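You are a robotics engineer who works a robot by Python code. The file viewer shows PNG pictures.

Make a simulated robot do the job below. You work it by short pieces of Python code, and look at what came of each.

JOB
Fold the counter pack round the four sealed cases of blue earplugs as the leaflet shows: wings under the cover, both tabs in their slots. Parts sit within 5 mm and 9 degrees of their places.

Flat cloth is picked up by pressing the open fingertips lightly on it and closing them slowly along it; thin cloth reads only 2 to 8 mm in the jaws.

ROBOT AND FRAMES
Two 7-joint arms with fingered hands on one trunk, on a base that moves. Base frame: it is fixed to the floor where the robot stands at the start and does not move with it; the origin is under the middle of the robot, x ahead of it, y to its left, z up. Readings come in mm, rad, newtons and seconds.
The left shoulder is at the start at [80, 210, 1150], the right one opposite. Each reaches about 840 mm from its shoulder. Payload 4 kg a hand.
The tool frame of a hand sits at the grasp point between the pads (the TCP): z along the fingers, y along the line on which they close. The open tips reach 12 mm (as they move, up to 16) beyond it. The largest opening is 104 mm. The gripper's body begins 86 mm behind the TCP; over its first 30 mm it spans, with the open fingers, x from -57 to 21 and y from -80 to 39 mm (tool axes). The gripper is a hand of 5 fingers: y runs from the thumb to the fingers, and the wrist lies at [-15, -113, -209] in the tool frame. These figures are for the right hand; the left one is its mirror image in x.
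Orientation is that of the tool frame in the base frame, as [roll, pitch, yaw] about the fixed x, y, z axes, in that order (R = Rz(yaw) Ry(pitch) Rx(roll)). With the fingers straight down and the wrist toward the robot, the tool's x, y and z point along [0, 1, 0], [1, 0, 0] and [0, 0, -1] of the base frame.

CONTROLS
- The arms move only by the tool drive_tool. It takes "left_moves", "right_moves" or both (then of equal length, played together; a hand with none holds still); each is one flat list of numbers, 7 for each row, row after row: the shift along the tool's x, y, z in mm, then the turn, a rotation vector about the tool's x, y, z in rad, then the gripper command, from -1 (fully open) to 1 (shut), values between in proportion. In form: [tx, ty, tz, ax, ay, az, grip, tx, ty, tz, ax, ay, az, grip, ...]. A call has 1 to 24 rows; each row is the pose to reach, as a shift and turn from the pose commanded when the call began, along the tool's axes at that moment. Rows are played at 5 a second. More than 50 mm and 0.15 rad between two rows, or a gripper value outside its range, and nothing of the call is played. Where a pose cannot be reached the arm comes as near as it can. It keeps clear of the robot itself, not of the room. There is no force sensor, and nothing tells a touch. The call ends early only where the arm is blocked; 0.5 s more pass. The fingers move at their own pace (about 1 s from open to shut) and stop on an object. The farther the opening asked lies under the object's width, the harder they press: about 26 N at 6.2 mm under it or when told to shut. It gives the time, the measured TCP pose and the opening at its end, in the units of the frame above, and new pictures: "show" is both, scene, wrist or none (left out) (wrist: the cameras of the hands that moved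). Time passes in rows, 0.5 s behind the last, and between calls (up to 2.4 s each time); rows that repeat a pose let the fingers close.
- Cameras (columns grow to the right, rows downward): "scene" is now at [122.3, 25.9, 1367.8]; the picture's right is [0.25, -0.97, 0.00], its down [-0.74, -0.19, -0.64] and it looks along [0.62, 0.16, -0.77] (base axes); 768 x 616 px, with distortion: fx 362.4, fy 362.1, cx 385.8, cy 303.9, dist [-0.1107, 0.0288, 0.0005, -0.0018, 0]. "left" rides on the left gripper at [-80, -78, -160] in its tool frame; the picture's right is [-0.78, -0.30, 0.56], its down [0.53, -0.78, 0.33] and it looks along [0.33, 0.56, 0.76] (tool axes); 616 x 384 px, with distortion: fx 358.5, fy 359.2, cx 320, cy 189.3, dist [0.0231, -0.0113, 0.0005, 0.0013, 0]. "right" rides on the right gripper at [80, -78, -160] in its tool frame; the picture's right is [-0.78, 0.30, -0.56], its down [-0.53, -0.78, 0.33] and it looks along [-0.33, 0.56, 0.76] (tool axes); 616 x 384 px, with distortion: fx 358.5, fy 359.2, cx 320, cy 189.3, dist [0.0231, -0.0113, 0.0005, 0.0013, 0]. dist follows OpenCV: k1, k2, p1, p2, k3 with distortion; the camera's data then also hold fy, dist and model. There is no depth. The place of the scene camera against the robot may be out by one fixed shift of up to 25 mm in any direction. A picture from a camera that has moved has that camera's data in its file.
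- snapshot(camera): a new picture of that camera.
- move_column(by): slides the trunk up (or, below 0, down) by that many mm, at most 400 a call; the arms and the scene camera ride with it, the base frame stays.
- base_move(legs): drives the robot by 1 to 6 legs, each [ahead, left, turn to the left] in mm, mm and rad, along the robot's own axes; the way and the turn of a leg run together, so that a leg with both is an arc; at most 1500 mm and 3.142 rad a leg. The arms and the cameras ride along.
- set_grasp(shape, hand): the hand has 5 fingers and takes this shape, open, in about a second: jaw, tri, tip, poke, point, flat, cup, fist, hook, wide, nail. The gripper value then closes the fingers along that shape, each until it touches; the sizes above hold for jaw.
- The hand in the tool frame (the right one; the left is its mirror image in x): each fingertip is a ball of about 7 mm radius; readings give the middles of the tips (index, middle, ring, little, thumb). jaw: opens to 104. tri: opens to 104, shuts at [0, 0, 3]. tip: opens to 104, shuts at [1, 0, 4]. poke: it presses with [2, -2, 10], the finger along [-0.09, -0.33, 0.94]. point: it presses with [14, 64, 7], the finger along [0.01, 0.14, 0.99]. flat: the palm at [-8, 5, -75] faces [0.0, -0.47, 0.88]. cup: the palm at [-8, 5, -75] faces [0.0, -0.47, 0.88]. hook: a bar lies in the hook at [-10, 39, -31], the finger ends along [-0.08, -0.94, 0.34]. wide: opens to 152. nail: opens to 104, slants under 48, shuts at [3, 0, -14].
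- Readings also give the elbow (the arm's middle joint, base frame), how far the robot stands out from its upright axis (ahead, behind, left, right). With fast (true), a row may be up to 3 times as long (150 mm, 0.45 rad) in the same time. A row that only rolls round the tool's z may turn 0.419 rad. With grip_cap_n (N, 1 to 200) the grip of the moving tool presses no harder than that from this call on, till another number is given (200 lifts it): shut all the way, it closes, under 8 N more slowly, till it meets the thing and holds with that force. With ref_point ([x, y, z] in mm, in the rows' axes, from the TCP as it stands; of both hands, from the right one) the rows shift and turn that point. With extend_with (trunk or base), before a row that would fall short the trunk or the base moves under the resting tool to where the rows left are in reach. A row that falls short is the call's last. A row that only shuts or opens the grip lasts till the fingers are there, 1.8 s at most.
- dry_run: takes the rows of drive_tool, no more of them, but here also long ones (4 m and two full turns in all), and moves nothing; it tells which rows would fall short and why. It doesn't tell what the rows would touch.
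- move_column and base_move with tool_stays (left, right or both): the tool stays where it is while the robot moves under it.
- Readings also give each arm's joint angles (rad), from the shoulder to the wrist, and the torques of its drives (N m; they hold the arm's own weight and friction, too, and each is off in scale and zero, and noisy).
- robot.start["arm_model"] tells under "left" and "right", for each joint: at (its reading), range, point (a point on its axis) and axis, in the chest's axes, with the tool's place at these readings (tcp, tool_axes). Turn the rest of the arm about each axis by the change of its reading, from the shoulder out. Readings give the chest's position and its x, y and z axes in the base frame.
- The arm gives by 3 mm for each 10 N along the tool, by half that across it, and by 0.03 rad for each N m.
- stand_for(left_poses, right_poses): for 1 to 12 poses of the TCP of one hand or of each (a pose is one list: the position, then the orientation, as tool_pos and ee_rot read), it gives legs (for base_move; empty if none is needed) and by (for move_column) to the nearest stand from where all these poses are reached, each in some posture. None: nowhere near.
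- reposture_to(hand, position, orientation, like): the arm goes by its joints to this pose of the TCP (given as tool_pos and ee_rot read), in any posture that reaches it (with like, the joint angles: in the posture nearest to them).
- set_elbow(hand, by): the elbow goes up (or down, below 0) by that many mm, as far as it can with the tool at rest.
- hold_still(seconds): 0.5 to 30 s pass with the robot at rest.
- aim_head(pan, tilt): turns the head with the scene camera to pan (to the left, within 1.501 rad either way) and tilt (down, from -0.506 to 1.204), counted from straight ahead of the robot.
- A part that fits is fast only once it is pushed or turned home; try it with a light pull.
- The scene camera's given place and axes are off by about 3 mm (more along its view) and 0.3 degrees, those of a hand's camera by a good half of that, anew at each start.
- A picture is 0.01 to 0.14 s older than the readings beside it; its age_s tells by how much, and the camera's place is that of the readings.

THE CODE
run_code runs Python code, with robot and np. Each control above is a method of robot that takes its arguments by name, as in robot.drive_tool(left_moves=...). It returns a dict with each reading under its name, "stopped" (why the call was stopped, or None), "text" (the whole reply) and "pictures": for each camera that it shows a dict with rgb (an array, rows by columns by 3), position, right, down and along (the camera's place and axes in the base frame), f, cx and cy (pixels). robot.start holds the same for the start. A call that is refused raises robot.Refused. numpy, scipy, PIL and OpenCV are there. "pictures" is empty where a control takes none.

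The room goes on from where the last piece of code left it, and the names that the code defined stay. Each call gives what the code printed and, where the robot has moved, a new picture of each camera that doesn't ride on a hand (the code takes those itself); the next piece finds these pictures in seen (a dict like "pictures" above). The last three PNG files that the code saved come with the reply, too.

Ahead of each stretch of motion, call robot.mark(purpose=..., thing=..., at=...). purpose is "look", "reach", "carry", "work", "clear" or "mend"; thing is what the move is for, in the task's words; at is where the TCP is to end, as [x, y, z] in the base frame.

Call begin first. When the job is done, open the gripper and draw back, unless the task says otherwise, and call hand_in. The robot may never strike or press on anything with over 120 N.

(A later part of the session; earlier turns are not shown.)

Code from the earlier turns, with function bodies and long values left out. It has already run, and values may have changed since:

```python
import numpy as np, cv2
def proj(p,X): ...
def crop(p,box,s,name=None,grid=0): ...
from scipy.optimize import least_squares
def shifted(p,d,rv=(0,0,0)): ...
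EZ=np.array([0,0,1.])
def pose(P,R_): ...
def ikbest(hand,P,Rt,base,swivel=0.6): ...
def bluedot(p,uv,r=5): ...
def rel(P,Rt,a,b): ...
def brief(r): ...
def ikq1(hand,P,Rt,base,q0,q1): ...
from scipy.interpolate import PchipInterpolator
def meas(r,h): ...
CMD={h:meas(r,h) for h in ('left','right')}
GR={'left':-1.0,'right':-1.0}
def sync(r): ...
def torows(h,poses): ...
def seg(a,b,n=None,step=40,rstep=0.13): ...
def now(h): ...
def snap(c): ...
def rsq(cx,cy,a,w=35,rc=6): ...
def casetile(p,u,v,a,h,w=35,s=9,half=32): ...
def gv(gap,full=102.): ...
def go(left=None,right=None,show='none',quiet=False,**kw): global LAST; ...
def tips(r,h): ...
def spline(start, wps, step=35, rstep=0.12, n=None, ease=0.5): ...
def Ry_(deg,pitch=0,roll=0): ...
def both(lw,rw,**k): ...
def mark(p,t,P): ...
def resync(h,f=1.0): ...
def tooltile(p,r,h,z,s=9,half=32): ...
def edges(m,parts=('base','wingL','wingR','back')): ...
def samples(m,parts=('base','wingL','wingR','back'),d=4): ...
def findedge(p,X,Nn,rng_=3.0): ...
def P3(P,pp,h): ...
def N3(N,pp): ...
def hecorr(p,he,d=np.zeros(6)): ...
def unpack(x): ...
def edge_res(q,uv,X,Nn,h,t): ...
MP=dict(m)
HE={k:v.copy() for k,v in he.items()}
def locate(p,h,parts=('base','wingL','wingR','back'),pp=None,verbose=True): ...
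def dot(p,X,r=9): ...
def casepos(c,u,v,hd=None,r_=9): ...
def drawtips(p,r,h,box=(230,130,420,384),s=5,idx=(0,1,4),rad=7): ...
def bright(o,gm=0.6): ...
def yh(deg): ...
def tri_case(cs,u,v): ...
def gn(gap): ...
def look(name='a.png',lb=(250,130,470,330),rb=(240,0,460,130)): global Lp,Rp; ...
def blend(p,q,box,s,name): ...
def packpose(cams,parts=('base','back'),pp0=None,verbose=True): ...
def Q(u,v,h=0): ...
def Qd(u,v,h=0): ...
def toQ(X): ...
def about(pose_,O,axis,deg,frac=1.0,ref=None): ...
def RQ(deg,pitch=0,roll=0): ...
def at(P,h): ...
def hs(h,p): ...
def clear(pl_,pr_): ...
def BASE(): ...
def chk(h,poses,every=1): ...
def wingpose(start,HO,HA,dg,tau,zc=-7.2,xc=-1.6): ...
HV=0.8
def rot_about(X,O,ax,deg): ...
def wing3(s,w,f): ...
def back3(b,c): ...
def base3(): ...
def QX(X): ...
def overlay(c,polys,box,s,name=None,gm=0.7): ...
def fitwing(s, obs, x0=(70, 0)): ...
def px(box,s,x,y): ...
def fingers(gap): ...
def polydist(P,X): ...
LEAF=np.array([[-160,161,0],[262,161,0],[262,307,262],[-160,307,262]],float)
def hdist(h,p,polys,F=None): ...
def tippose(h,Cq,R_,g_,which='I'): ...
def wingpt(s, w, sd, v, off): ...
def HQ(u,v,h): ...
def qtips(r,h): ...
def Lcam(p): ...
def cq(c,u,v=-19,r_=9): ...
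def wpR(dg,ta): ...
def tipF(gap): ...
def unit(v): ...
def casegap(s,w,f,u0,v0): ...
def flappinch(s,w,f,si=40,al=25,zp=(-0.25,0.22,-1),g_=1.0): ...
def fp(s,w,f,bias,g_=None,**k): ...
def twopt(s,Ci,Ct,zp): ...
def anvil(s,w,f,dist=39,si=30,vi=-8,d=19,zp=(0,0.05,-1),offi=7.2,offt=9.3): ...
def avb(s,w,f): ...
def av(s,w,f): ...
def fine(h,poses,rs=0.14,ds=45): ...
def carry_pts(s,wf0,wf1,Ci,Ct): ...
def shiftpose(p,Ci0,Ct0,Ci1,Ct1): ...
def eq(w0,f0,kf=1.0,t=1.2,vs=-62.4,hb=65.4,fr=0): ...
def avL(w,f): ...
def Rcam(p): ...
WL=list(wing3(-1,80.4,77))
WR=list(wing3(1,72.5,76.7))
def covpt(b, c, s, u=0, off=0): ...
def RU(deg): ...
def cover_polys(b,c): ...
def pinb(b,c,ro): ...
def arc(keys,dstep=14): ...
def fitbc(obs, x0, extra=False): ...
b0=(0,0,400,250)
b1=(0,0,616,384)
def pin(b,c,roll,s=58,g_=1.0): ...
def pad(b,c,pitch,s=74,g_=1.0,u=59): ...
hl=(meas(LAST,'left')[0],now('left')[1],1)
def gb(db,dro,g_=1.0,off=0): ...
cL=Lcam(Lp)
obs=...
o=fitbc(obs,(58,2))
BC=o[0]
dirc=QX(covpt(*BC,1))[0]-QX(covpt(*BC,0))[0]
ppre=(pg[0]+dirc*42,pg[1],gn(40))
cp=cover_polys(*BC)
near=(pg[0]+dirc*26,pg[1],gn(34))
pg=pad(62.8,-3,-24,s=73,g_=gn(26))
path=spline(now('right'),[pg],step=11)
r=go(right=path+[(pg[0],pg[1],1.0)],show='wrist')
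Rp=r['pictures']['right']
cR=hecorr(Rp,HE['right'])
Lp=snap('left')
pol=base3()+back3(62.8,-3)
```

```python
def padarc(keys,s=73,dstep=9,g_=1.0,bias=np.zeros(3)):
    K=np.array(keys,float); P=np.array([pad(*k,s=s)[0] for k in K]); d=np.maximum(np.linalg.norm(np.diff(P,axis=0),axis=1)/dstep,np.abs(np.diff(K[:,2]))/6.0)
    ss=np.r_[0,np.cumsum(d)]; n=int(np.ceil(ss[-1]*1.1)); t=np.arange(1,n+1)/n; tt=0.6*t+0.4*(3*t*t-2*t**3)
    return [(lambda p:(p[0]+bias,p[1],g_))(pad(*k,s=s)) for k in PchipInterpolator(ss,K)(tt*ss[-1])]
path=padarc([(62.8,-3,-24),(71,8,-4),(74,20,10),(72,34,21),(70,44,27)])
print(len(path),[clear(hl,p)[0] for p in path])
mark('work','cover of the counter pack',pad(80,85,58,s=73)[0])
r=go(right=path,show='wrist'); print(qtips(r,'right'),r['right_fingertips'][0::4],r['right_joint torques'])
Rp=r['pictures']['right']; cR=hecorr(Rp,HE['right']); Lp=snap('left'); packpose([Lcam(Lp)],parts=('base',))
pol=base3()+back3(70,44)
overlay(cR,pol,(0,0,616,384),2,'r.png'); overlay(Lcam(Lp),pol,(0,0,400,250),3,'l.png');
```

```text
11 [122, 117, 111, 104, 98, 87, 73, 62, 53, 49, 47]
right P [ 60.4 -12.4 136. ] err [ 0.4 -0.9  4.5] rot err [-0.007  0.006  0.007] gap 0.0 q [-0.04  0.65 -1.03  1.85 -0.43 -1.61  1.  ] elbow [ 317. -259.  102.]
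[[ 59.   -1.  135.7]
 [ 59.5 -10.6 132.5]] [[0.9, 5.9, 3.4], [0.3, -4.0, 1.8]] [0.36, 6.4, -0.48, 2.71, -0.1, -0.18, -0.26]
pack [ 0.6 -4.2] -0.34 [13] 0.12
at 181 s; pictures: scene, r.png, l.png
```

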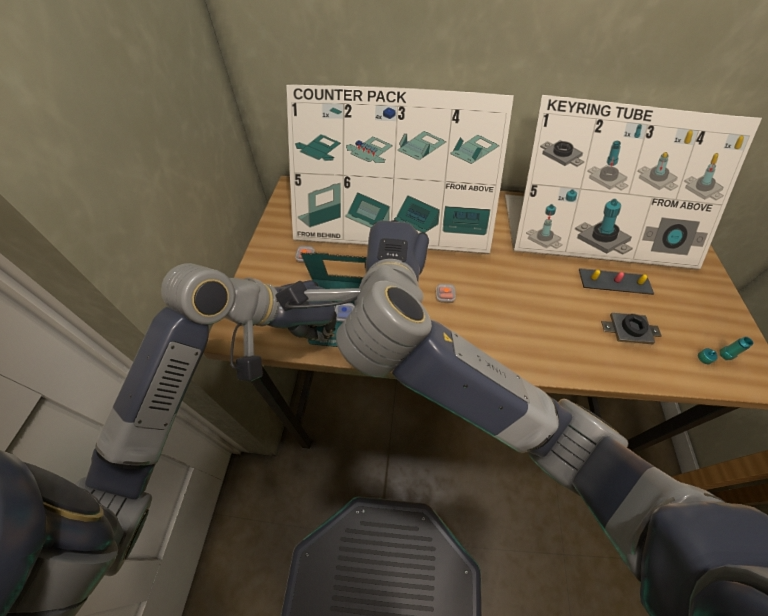

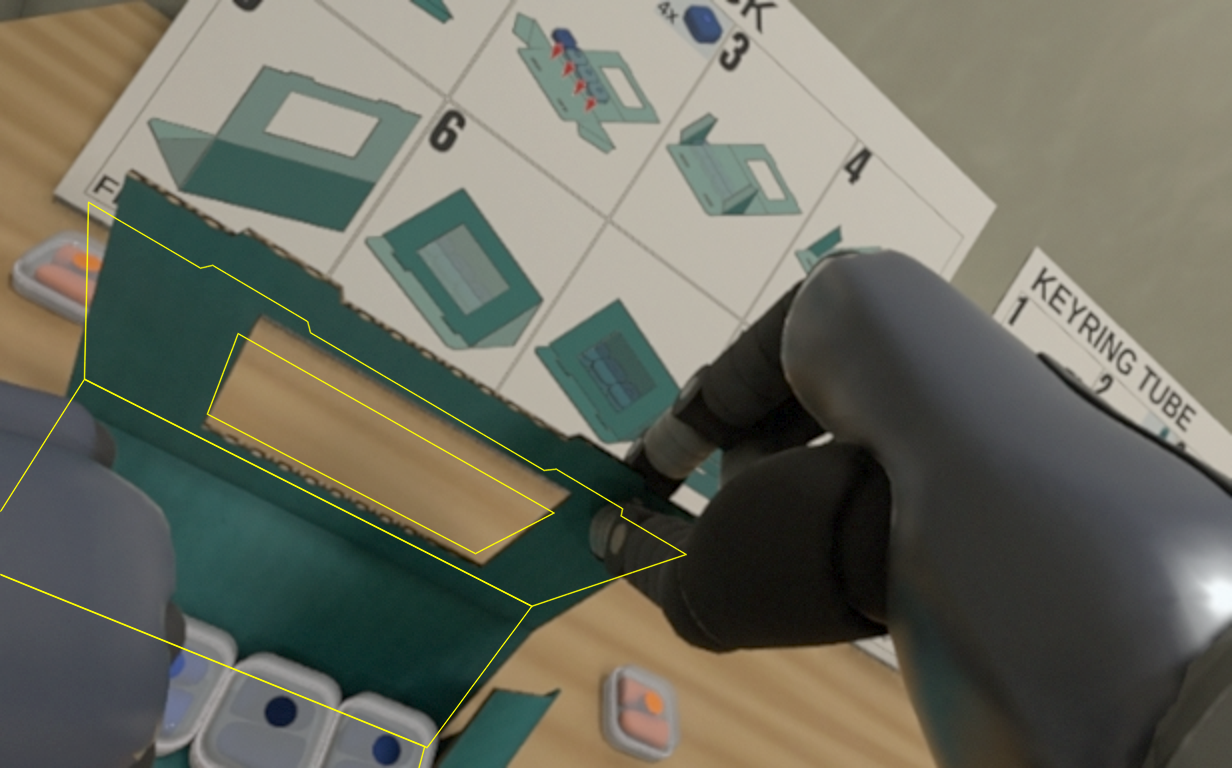

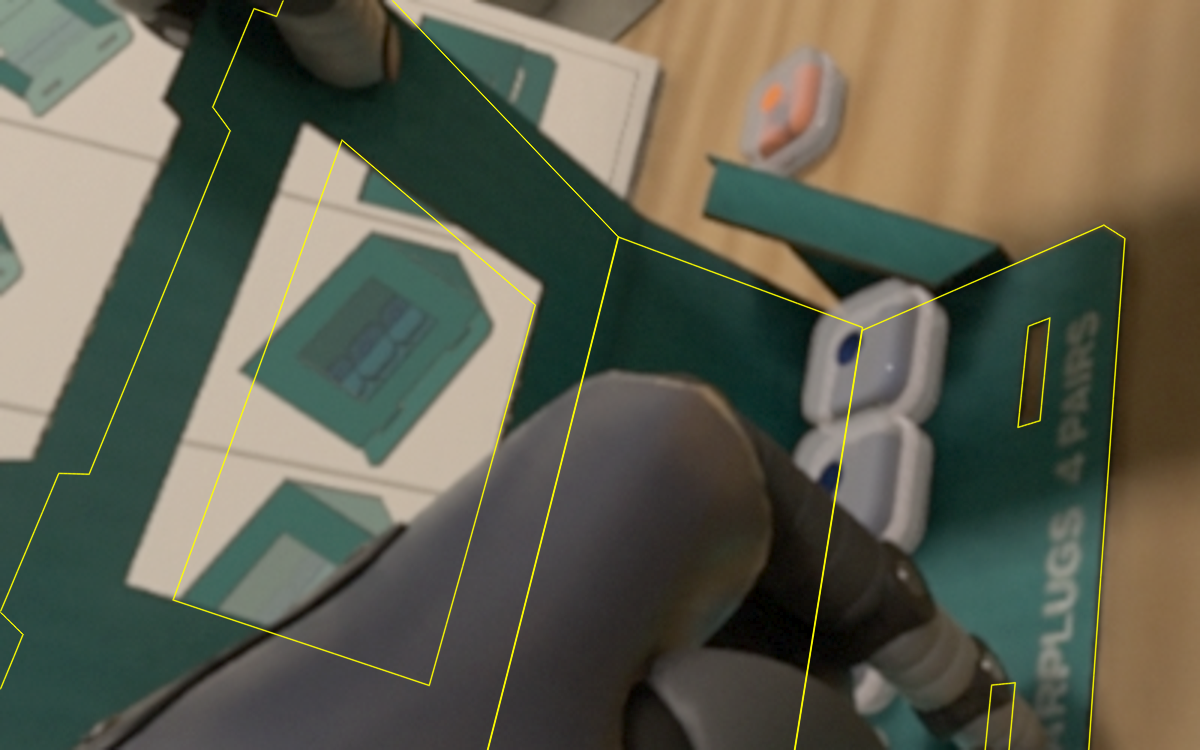

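```python
cL=Lcam(Lp)
obs=[(cL,2,3,px(b0,3,124,583)),(cL,2,1,px(b0,3,543,285)),(cL,2,2,px(b0,3,304,122)),(cL,0,2,px(b0,3,640,214)),(cR,2,0,px(b1,2,203,428)),(cR,2,1,px(b1,2,484,565)),(cR,2,3,px(b1,2,261,315)),(cR,1,11,px(b1,2,127,178)),(cR,2,2,px(b1,2,571,492))]
o=fitbc(obs,(78,25)); print(o); o=o[0]
P_,R_=meas(r,'right')
for s in (68,70,72,74): print(s,((QX(covpt(*o,s,59,0.6))[0]-P_)@R_).round(1))
# plan the left hand's way out
lout=[(Q(-52,-76,30),RU(8)@RQ(-62),1.0),(Q(-105,-98,70),RU(10)@RQ(-66),1.0),(Q(-150,-85,62),RU(10)@RQ(-70),1.0)]
for p in lout: print(hdist('left',p,WL,tipF(0)),toQ(hs('left',p)[0][[0,3]]).round(),[clear(p,pad(*k,s=73))[0] for k in [(76,30,20),(78,60,38),(80,85,58),(85,110,30),(90,135,5)]])
chk('left',lout,1)
```

```text
(array([78.5, 26.1]), array([-1.8,  1.7, -3.4,  0.7, -1.8, -0.1, -3.8,  1. , -1.6, -4.7, -3.4,
       -1.6, -4.1, -2.8, -6.3, -6.6, -1.3,  0.9]))
68 [0.8 1.8 7.6]
70 [0.8 2.2 5.7]
72 [0.8 2.7 3.7]
74 [0.9 3.1 1.8]
{'I': 15, 'T': 20, 'M': 37, 'R': 30, 'L': 29, 'B': 52} [[ -91. -218.  187.]
 [-159. -145.  231.]] [51, 4, 52, 11, 27]
{'I': 68, 'T': 76, 'M': 83, 'R': 82, 'L': 87, 'B': 107} [[-152. -243.  222.]
 [-214. -166.  270.]] [82, 69, 98, 81, 38]
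{'I': 79, 'T': 92, 'M': 86, 'R': 85, 'L': 93, 'B': 108} [[-205. -226.  215.]
 [-261. -145.  264.]] [119, 118, 144, 124, 76]
[-52. -76.  30.] z [ 0.    0.14 -0.99] q [ 1.25  0.52 -1.33  1.96  0.96 -1.42 -0.75] e 0.0 elb [-252. -394.   85.] clear (41, (0, 0))
[-105.  -98.   70.] z [ 0.    0.17 -0.98] q [ 1.38  0.61 -1.23  2.02  1.17 -1.56 -0.87] e 0.0 elb [-275. -409.   98.] clear (73, (6, 0))
[-150.  -85.   62.] z [ 0.    0.17 -0.98] q [ 1.39  0.68 -1.16  1.87  1.29 -1.59 -1.06] e 0.0 elb [-292. -406.  110.] clear (112, (6, 0))
[-150.  -85.   62.] z [ 0.    0.17 -0.98] q [ 1.39  0.68 -1.16  1.87  1.29 -1.59 -1.06] e 0.0 elb [-292. -406.  110.] clear (112, (6, 0))
at 181 s; pictures: none, as the robot has not moved
```

```python
wait=(Q(-135,-82,48),RU(10)@RQ(-68),1.0)
lp=spline(now('left'),[(Q(-53,-77,30),RU(8)@RQ(-62),1.0),(Q(-95,-90,52),RU(9)@RQ(-65),1.0),wait],step=20)
rp=[now('right')]*3+padarc([(70,44,27),(73,57,37),(76,70,49)])
n=max(len(lp),len(rp)); lp+= [lp[-1]]*(n-len(lp)); rp+=[rp[-1]]*(n-len(rp))
print(n,[clear(a,b)[0] for a,b in zip(lp,rp)],[min(hdist('left',a,WL,tipF(0)).values()) for a in lp])
mark('work','cover of the counter pack',rp[-1][0])
r=go(left=lp,right=rp,show='wrist'); print(qtips(r,'right'),r['right_fingertips'][0::4],r['right_joint torques'])
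Rp=r['pictures']['right']; cR=hecorr(Rp,HE['right']); Lp=r['pictures']['left']; cL=hecorr(Lp,HE['left']); packpose([cL],parts=('base',))
pol=base3()+back3(78,65)
overlay(cR,pol,(0,0,616,384),2,'r.png'); overlay(cL,pol,(0,0,616,384),2,'l.png');
```

```text
9 [45, 43, 53, 64, 74, 87, 99, 101, 105] [13, 18, 31, 46, 51, 57, 61, 61, 61]
left P [-134.9  -87.    48.6] err [-0.2 -1.2  0.6] rot err [ 0.002 -0.001 -0.004] gap 0.0 q [ 1.37  0.64 -1.2   1.88  1.22 -1.54 -1.02] elbow [-283. -414.  104.]
right P [ 59.8 -50.7 110.1] err [-0.  -0.5  2.8] rot err [-0.014  0.004  0.007] gap 0.0 q [ 0.26  0.31 -1.51  1.83 -1.13 -1.36  1.3 ] elbow [ 351. -347.   66.]
[[ 58.8 -40.2 111.7]
 [ 58.4 -47.2 105.2]] [[0.6, 5.1, 3.6], [0.9, -4.4, 2.4]] [-0.08, 3.3, -0.45, 4.74, -0.57, 0.1, -0.18]
pack [ 1.2 -5. ] 0.24 [41] 0.19
at 184 s; pictures: scene, r.png, l.png
```

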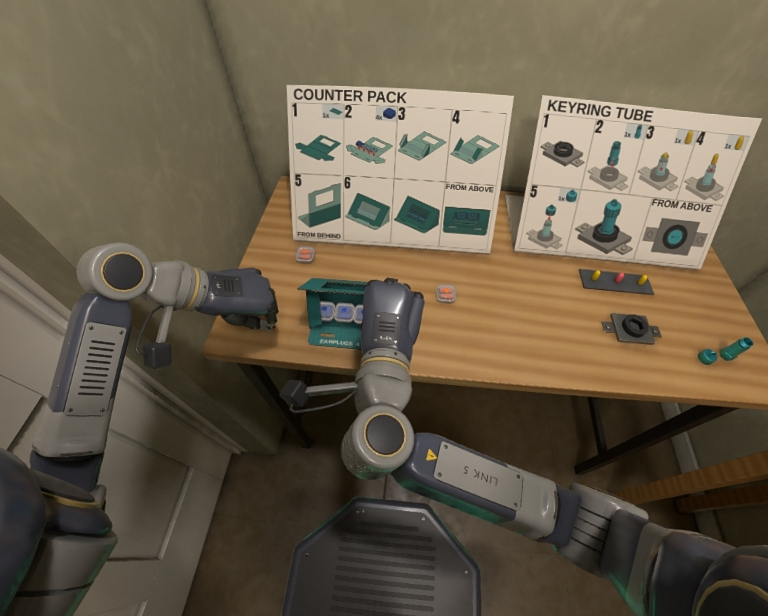

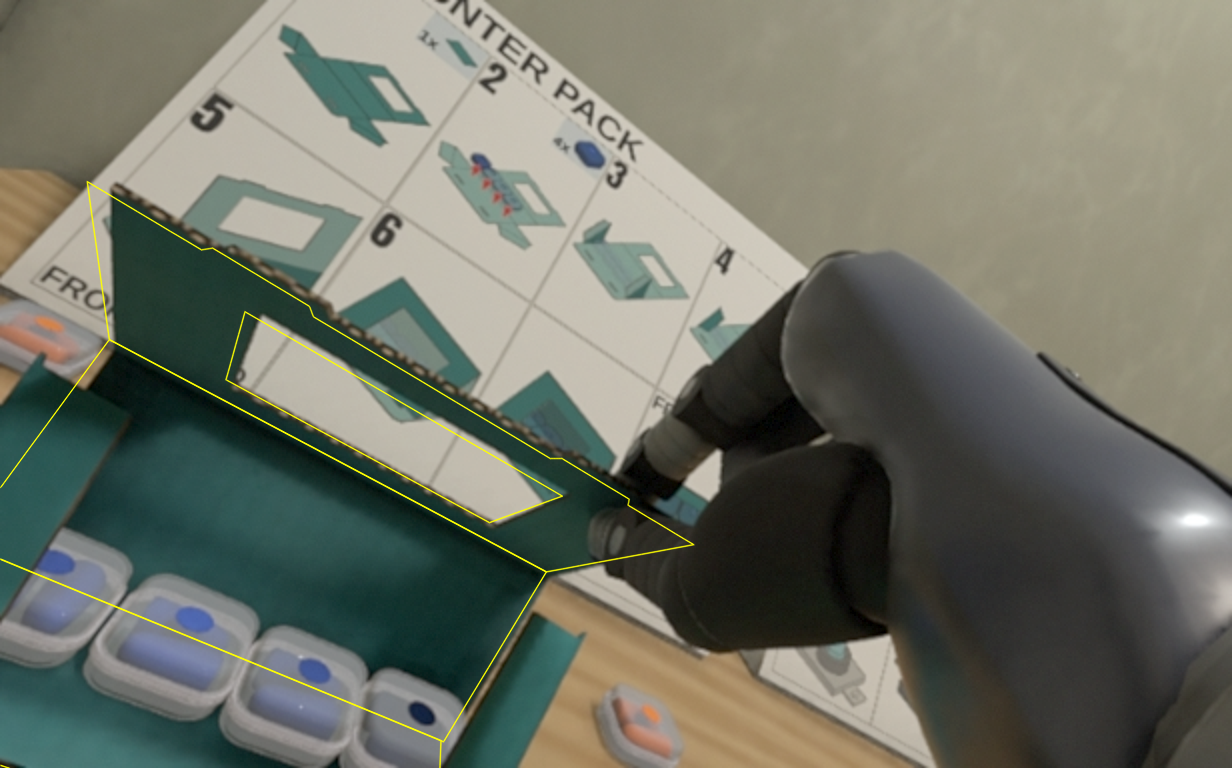

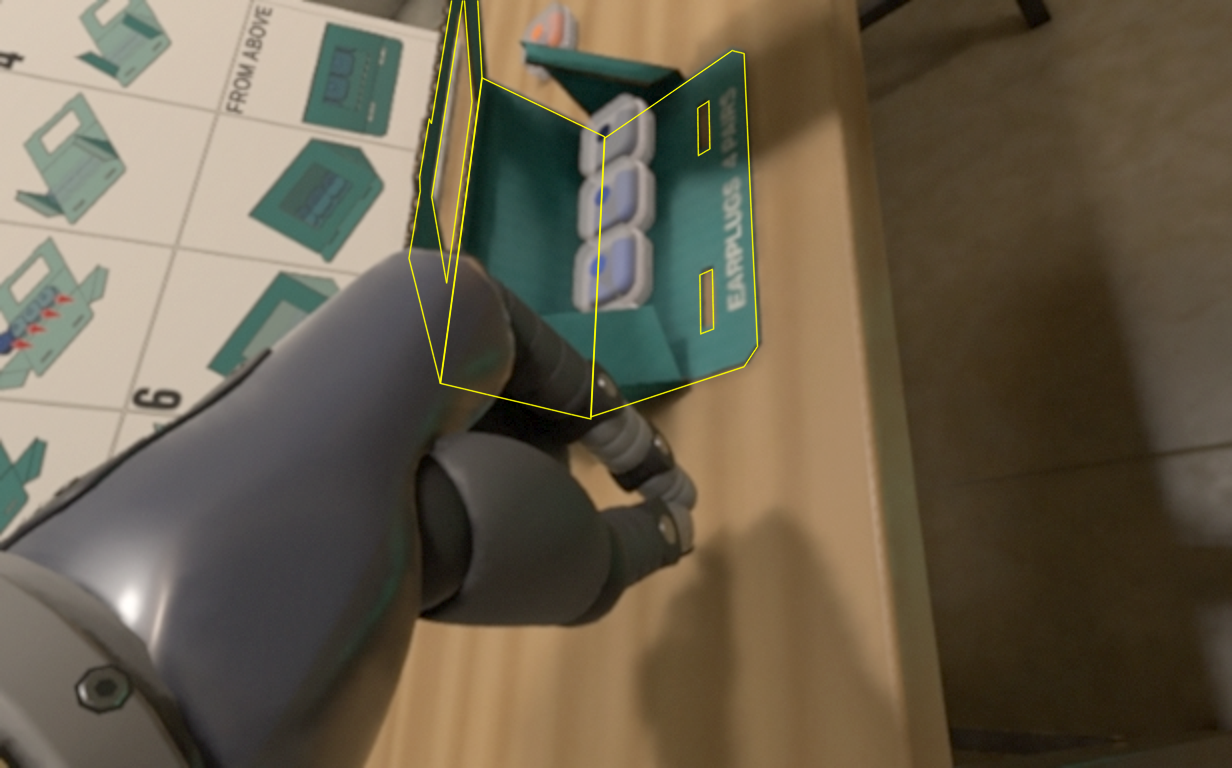

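```python
cLw=locate(Lp,'left',parts=('base',)) if False else None
PP=np.array([0.9,-4.6,np.radians(0.0)]); UA=Qd(1,0)
cLhold=locate(Lp,'left',parts=('base',))
def idx(b,c,pitch,gap,yi=None,ds=0,off=7.0,u=58.5):
    rel=(b+c-90)-pitch; s=72.5-7*np.radians(rel-4)+ds
    R_=RU(pitch)@RQ(0); yi=gap/2+6.3 if yi is None else yi
    return (QX(covpt(b,c,s,u,off))[0]-R_@np.array([0.8,yi,3.7]),R_,gn(gap))
p1=padarc([(76,70,49),(77.5,84,58)])
sw=[idx(78,87,57,14),idx(78.5,89,54,28)]+[idx(b,c,p,28) for b,c,p in [(79,91,48),(79.5,93,41),(80,95,34),(80.5,97,28),(81,99,23),(81,100,20)]]
for p in p1+sw: print(toQ(p[0]).round(1),round((1-p[2])*52),min(hdist('right',p,WR,tipF((1-p[2])*52)).values()),clear(now('left'),p)[0])
for k,p in zip([(78,87),(78.5,89),(79,91),(79.5,93),(80,95),(80.5,97),(81,99),(81,100)],sw):
    cp=cover_polys(*k); print(k,hdist('right',p,[cp['low'],cp['tr'],cp['sr']],tipF((1-p[2])*52)))
chk('right',sw,3)
```

```text
locate n 41 d [-0.8  0.5  0.2] [ 0.6 -0.3 -1.3] rms 0.24
[ 59.4 -49.5 102.2] 0 44 112
[ 59.4 -53.7  95.3] 0 41 120
[ 59.4 -56.5  89.7] 0 39 127
[ 59.3 -62.5  79.9] 14 34 132
[ 59.3 -68.   71.8] 28 32 131
[ 59.3 -69.9  70.5] 28 34 122
[ 59.3 -71.5  69.6] 28 35 112
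[ 59.3 -72.6  68.9] 28 33 105
[ 59.3 -73.4  68.1] 28 31 101
[ 59.3 -73.9  67.1] 28 29 99
[ 59.3 -73.7  67. ] 28 27 99
(78, 87) {'I': 1, 'T': 11, 'M': 17, 'R': 26, 'L': 41, 'B': 46}
(78.5, 89) {'I': 1, 'T': 22, 'M': 18, 'R': 26, 'L': 40, 'B': 46}
(79, 91) {'I': 1, 'T': 20, 'M': 19, 'R': 27, 'L': 42, 'B': 48}
(79.5, 93) {'I': 1, 'T': 16, 'M': 21, 'R': 29, 'L': 44, 'B': 50}
(80, 95) {'I': 1, 'T': 13, 'M': 24, 'R': 32, 'L': 47, 'B': 52}
(80.5, 97) {'I': 1, 'T': 10, 'M': 26, 'R': 34, 'L': 50, 'B': 55}
(81, 99) {'I': 0, 'T': 8, 'M': 29, 'R': 37, 'L': 53, 'B': 58}
(81, 100) {'I': 0, 'T': 7, 'M': 31, 'R': 38, 'L': 54, 'B': 59}
[ 59. -63.  80.] z [-0.    0.84 -0.54] q [ 0.41  0.36 -1.84  1.71 -1.29 -1.45  1.54] e 0.0 elb [ 373. -333.   69.] clear (132, (0, 0))
[ 59. -71.  70.] z [-0.    0.66 -0.75] q [ 0.3   0.34 -1.64  1.84 -0.98 -1.47  1.31] e 0.0 elb [ 361. -336.   66.] clear (112, (0, 0))
[ 59. -74.  67.] z [-0.    0.39 -0.92] q [ 0.09  0.49 -1.34  1.9  -0.52 -1.66  1.15] e 0.0 elb [ 343. -292.   81.] clear (99, (0, 0))
[ 59. -74.  67.] z [-0.    0.34 -0.94] q [ 0.06  0.51 -1.28  1.9  -0.44 -1.69  1.13] e 0.0 elb [ 339. -286.   84.] clear (99, (0, 0))
at 184 s; pictures: none, as the robot has not moved
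```

```python
sw=[idx(78,87,57,14),idx(78.5,89,54,34)]+[idx(b,c,p,34) for b,c,p in [(79,91,48),(79.5,93,41),(80,95,34),(80.5,97,28),(81,99,23),(81,100,20)]]
mark('work','cover of the counter pack',sw[-1][0])
r=go(right=p1+sw,show='wrist'); print(qtips(r,'right'),r['right_fingertips'][0::4],r['right_joint torques'])
Rp=r['pictures']['right']; cR=hecorr(Rp,HE['right']); Lp=snap('left'); cL=Lcam(Lp); packpose([cL],parts=('base',))
pol=base3()+back3(81,100); bW=(180,0,420,240)
overlay(cR,pol,(0,0,616,384),2,'r.png'); overlay(cL,pol,bW,4,'l.png');
```

```text
right P [ 60.2 -81.6  66.3] err [-0.  -0.5  0.3] rot err [-0.002  0.     0.002] gap 34.6 q [-0.01  0.41 -1.14  1.91 -0.54 -1.63  1.04] elbow [ 326. -317.   71.]
[[ 59.1 -54.5  70.3]
 [ 58.9 -99.9  54.8]] [[0.2, 22.5, 3.9], [0.3, -25.4, 2.9]] [0.32, 5.82, -0.19, 5.29, -0.91, 0.32, -0.17]
pack [ 0.7 -4.8] 0.36 [37] 0.2
at 187 s; pictures: scene, r.png, l.png
```

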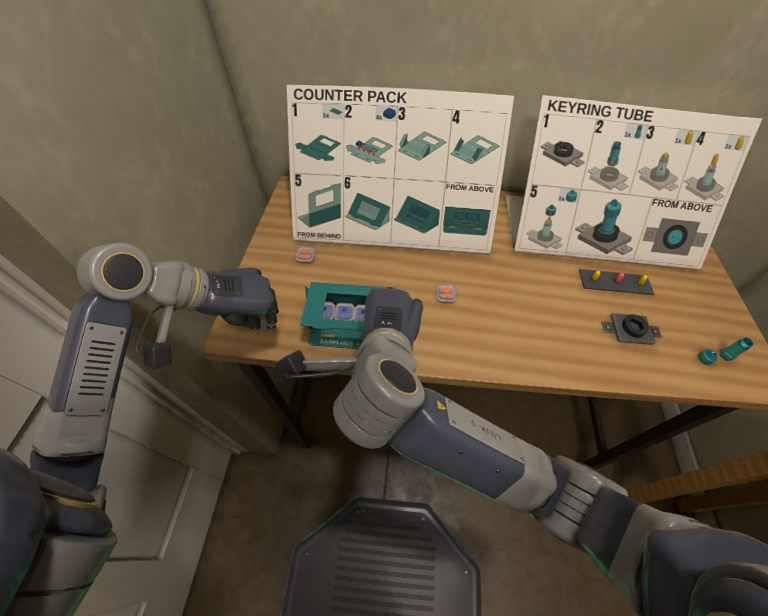

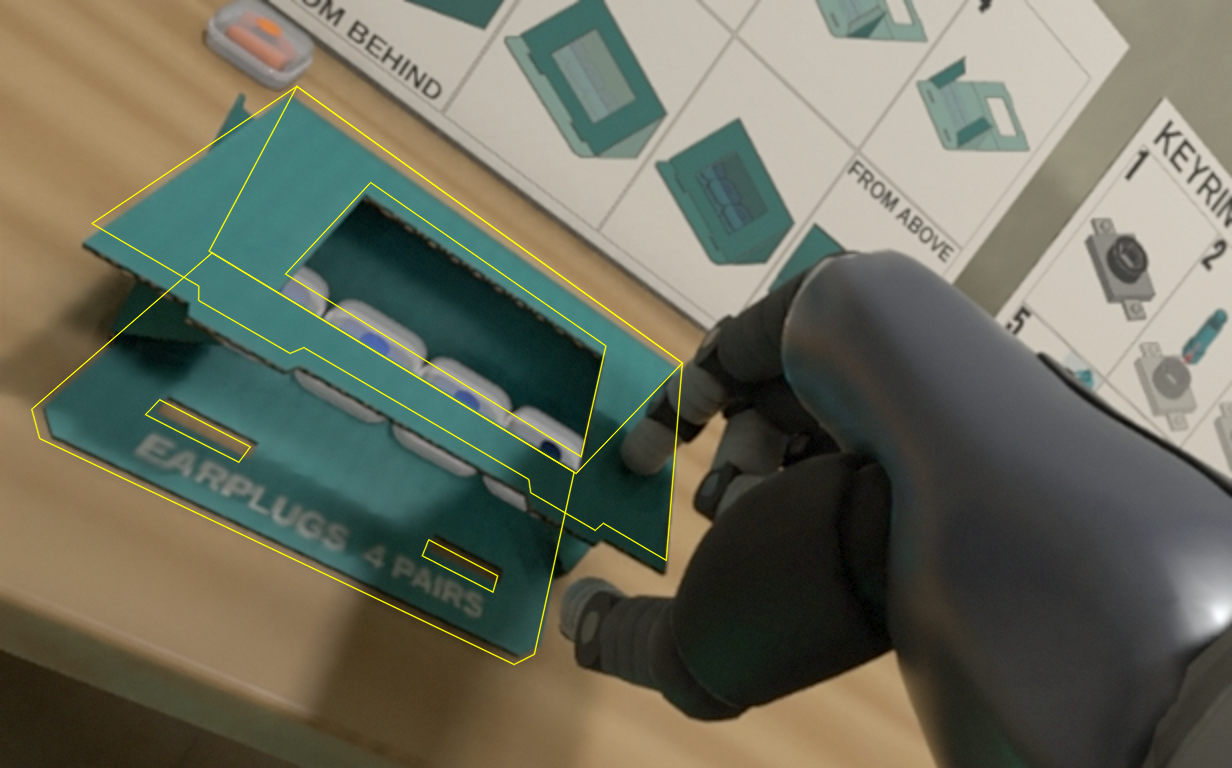

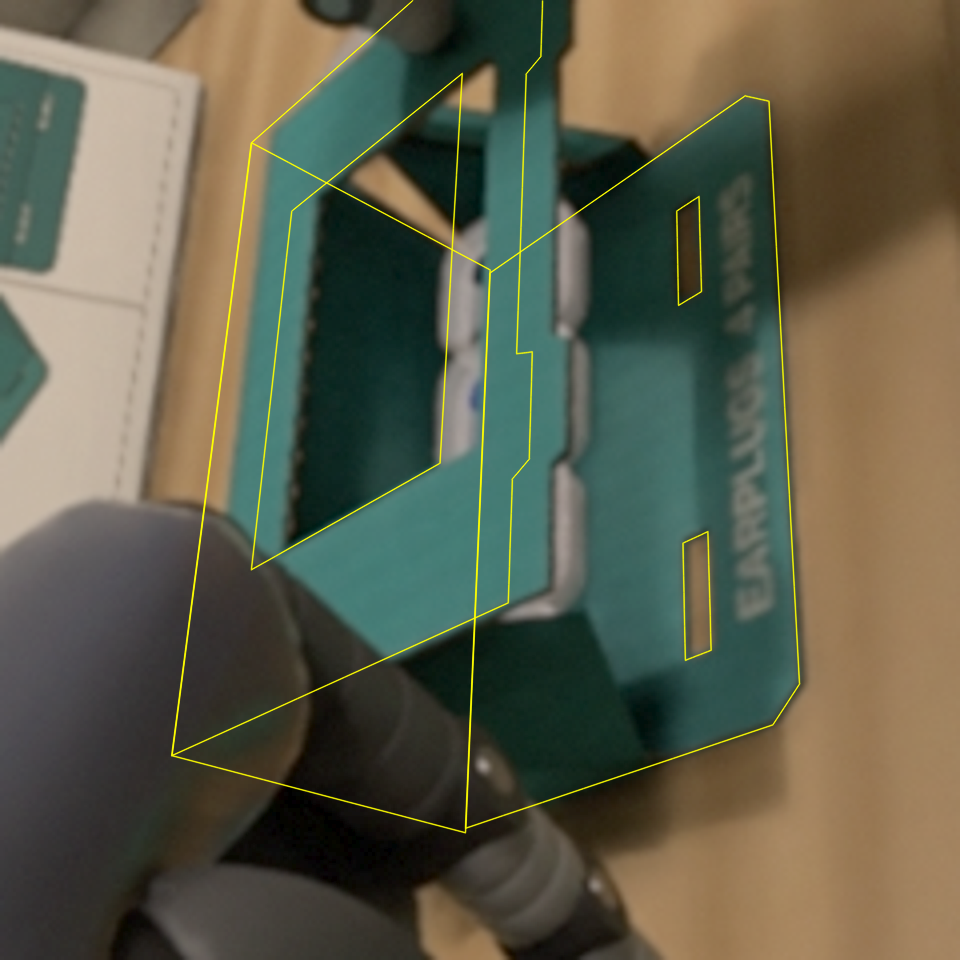

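```python
PP=packpose([cL],parts=('base',)); UA=Qd(1,0)
cR=hecorr(Rp,HE['right'])
for it in range(2):
    P_s,N_s=samples(MP,('base',)); ok,uv=findedge(cR,P3(P_s,PP,0),N3(N_s,PP),7 if it==0 else 4); print(ok.sum())
    break
crop(Rp,(0,20,360,350),3.6,'r.png'); crop(Lp,(220,0,400,200),6,'l.png')
```

```text
pack [ 0.7 -4.8] 0.36 [37] 0.2
29
at 187 s; pictures: r.png, l.png
```

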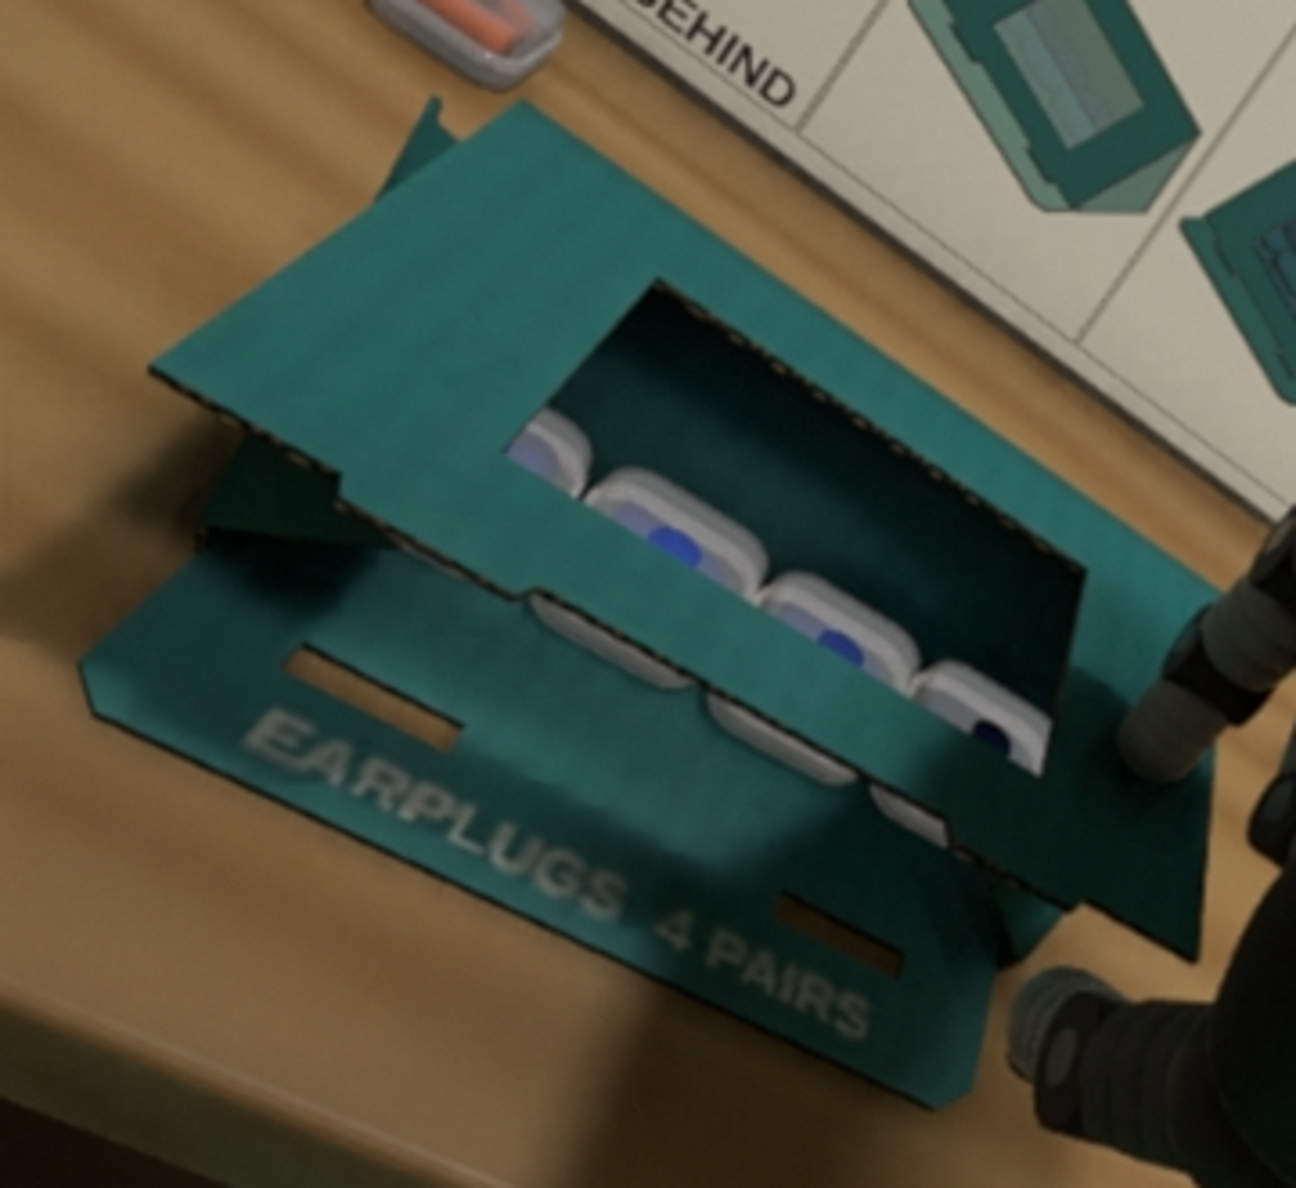

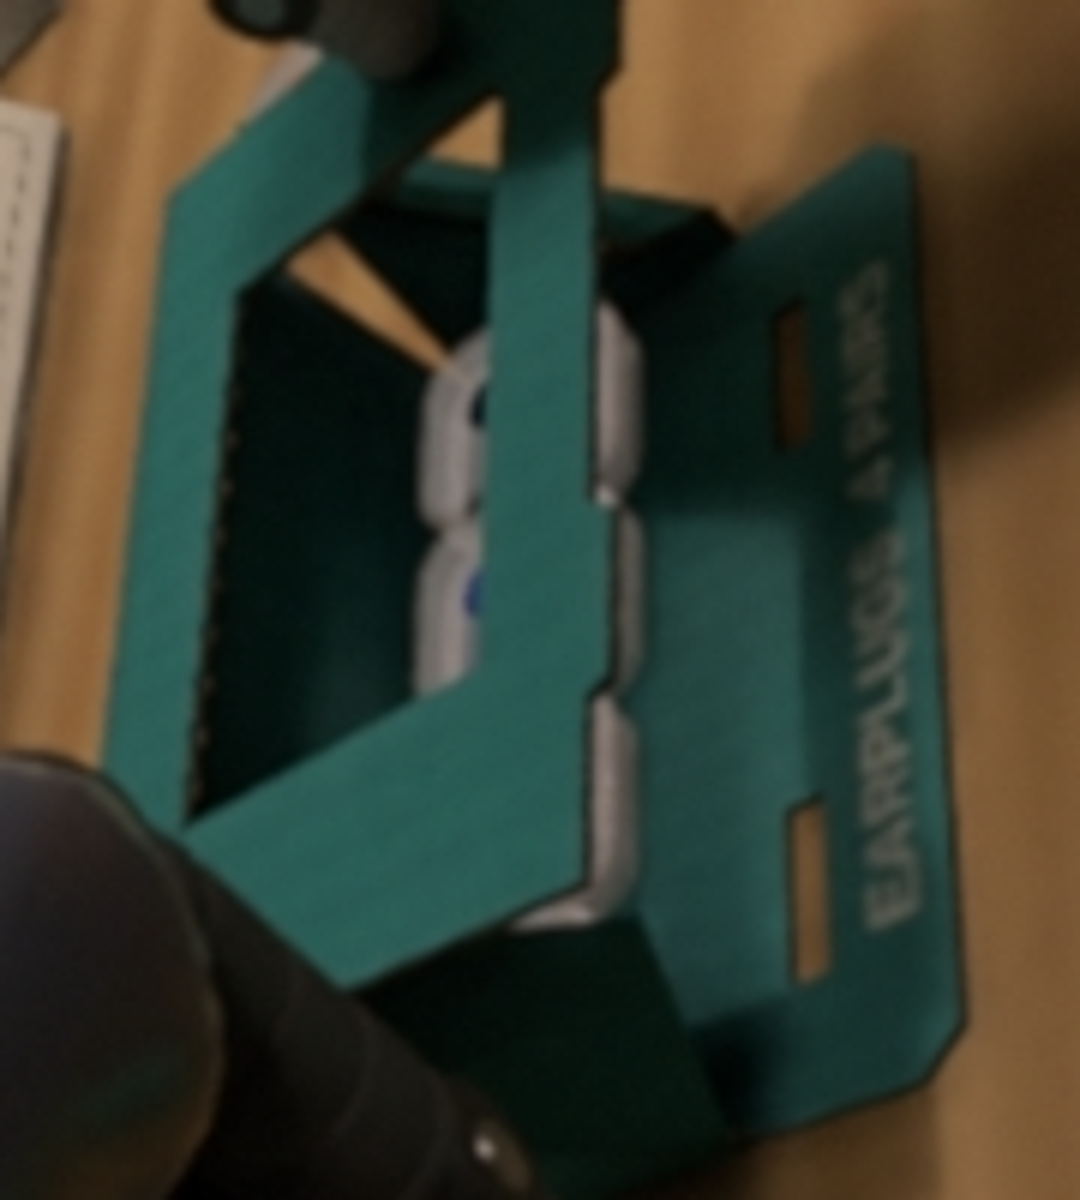

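```python
def cvp(x,u,s): a=np.radians(x[2]); return np.array([u,x[0]+s*np.cos(a),x[1]+s*np.sin(a)])
def fitcov(cams,base_obs,cov_obs,x0):
    # cams: list of (cam,sigma_pos); obs: (cam index,(u,v) or (u,s),pixel)
    def cs(x): return [shifted(c,x[3+6*i:6+6*i],x[6+6*i:9+6*i]) for i,(c,_) in enumerate(cams)]
    def f(x):
        C=cs(x); r_=[]
        for i,p,uv in base_obs: r_+=list((proj(C[i],QX([p[0],p[1],0]))[0]-uv)/0.6)
        for i,p,uv in cov_obs: r_+=list((proj(C[i],QX(cvp(x,*p)))[0]-uv)/0.6)
        for i,(c,sg) in enumerate(cams): r_+=list(x[3+6*i:6+6*i]/sg)+list(x[6+6*i:9+6*i]/(0.002*sg))
        return np.array(r_)
    o=least_squares(f,np.r_[x0,np.zeros(6*len(cams))],loss='soft_l1',f_scale=2,x_scale=np.r_[1,1,1,([1]*3+[.003]*3)*len(cams)])
    print('ridge v,h,theta',o.x[:3].round(1),'cam d',[(o.x[3+6*i:6+6*i]@np.c_[Qd(1,0),Qd(0,1),EZ]).round(1) for i in range(len(cams))],'res',(o.fun[:2*(len(base_obs)+len(cov_obs))]*0.6).round(1))
    return o.x[:3],cs(o.x),o.x
pr=lambda x,y:px((0,20),3.6,x,y); pl=lambda x,y:px((220,0),6,x,y)
bo=[(0,(-74,-78.6),pr(78,661)),(0,(-68,-84.6),pr(96,710)),(0,(68,-84.6),pr(935,1103)),(0,(74,-78.6),pr(970,1090)),(0,(-54.8,-59.3),pr(303,643)),(0,(-29.1,-59.3),pr(467,724)),(0,(-29.1,-65.5),pr(452,751)),(0,(-54.8,-65.5),pr(284,667)),(0,(29.1,-59.3),pr(783,890)),(0,(54.8,-59.3),pr(906,953)),(0,(54.8,-65.5),pr(900,977)),(0,(29.1,-65.5),pr(771,914))]
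co=[(0,(-75,0),pr(525,98)),(0,(-75,87.8),pr(150,366)),(0,(75,87.8),pr(1198,957)),(0,(-42.9,19.3),pr(657,277)),(0,(42.9,19.3),pr(1087,570)),(0,(-42.9,70.8),pr(500,453)),(0,(42.9,70.8),pr(1043,776)),
    (1,(75,0),pl(170,198)),(1,(-75,87.8),pl(583,882)),(1,(42.9,19.3),pl(237,296)),(1,(-42.9,19.3),pl(181,830)),(1,(42.9,70.8),pl(503,88)),(1,(-42.9,70.8),pl(478,672))]
X,C,xx=fitcov([(cR,1.5),(cL,0.3)],bo,co,(5,65,182))
Ci=qtips(r,'right')[0]+xx[3:6]@np.c_[Qd(1,0),Qd(0,1),EZ]; a=np.radians(X[2]); d=Ci[1:]-X[:2]
print('index',Ci,'s',d@[np.cos(a),np.sin(a)],'off',d@[np.sin(a),-np.cos(a)],'b',np.degrees(np.arctan2(X[1],X[0]-HV)),np.hypot(X[1],X[0]-HV))
```

```text
ridge v,h,theta [  4.5  63.2 181.2] cam d [array([-1.3, -3. ,  0.3]), array([-0.1,  0.1,  0.1])] res [ 0.9 -0.6  0.1  0.1  0.4  1.2  0.5 -0.2  0.7 -0.5 -0.2 -0.  -1.4  0.1
 -0.8  0.2  0.  -0.7 -0.1 -0.5 -0.7  0.8  0.3  0.5 -0.7  0.7 -0.3  0.3
 -0.2  1.2  0.3 -0.2 -0.1 -0.7  1.  -0.5 -0.2 -0.5 -0.  -0.3  0.8 -0.2
 -0.3  0.3 -0.   1.4 -0.5 -0.4 -0.3  0. ]
index [ 57.72148207 -57.75380468  70.63957921] s 62.07184708729761 off 8.73175788233091 b 86.65981843533639 63.34742989462995
at 187 s; pictures: none, as the robot has not moved
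```

```python
def cip(vr,hr,th_,s,off=8.7): a=np.radians(th_); return np.array([0,vr+s*np.cos(a)+off*np.sin(a),hr+s*np.sin(a)-off*np.cos(a)])
P0,R0_,g0=now('right'); TIPI=np.array([0.2,22.5,3.9]); I0=P0+R0_@TIPI; c0=cip(4.5,63.2,181.2,62.07)
def press(vr,th_,pitch,extra=0):
    s=62.07-8.0*np.radians(th_-181.2+20-pitch); d=cip(vr,63.3,th_,s)-c0; R_=RU(pitch-20)@R0_
    return (I0+Qd(0,d[1],d[2]-extra)-R_@TIPI,R_,g0)
path=[press(4.5-1.7*t,181.2+31.8*t,20-6*t,1.0*t) for t in (0.08,0.23,0.42,0.62,0.8,0.93,1.0)]
print([toQ(p[0]).round(1).tolist() for p in path])
mark('work','cover of the counter pack',press(1.6,224.3,12,2.5)[0])
r=go(right=path,show='wrist'); print(qtips(r,'right'),r['right_fingertips'][0::4],r['right_joint torques'])
Rp=r['pictures']['right']; cR=hecorr(Rp,HE['right']); Lp=snap('left'); cL=Lcam(Lp); packpose([cL],parts=('base',))
crop(Rp,(0,0,380,350),3.4,'r.png'); crop(Lp,(220,0,400,200),6,'l.png');
```

```text
[[59.0, -76.8, 63.4], [59.0, -76.5, 58.6], [59.0, -75.5, 52.6], [59.0, -73.8, 46.7], [59.0, -71.8, 41.6], [59.0, -70.0, 38.2], [59.0, -68.9, 36.4]]
right P [ 58.5 -73.1  35.9] err [-1.6  0.2 -0.5] rot err [-0.003 -0.001  0.001] gap 30.1 q [-0.    0.41 -1.09  1.83 -0.43 -1.59  1.03] elbow [ 326. -317.   71.]
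[[ 57.4 -44.5  37.4]
 [ 56.9 -92.6  26.8]] [[0.2, 23.8, 4.5], [0.3, -25.4, 2.9]] [0.57, 6.22, -0.05, 5.59, -0.97, 0.18, -0.14]
pack [ 0.9 -4.6] 0.45 [27] 0.17
at 189 s; pictures: scene, r.png, l.png
```

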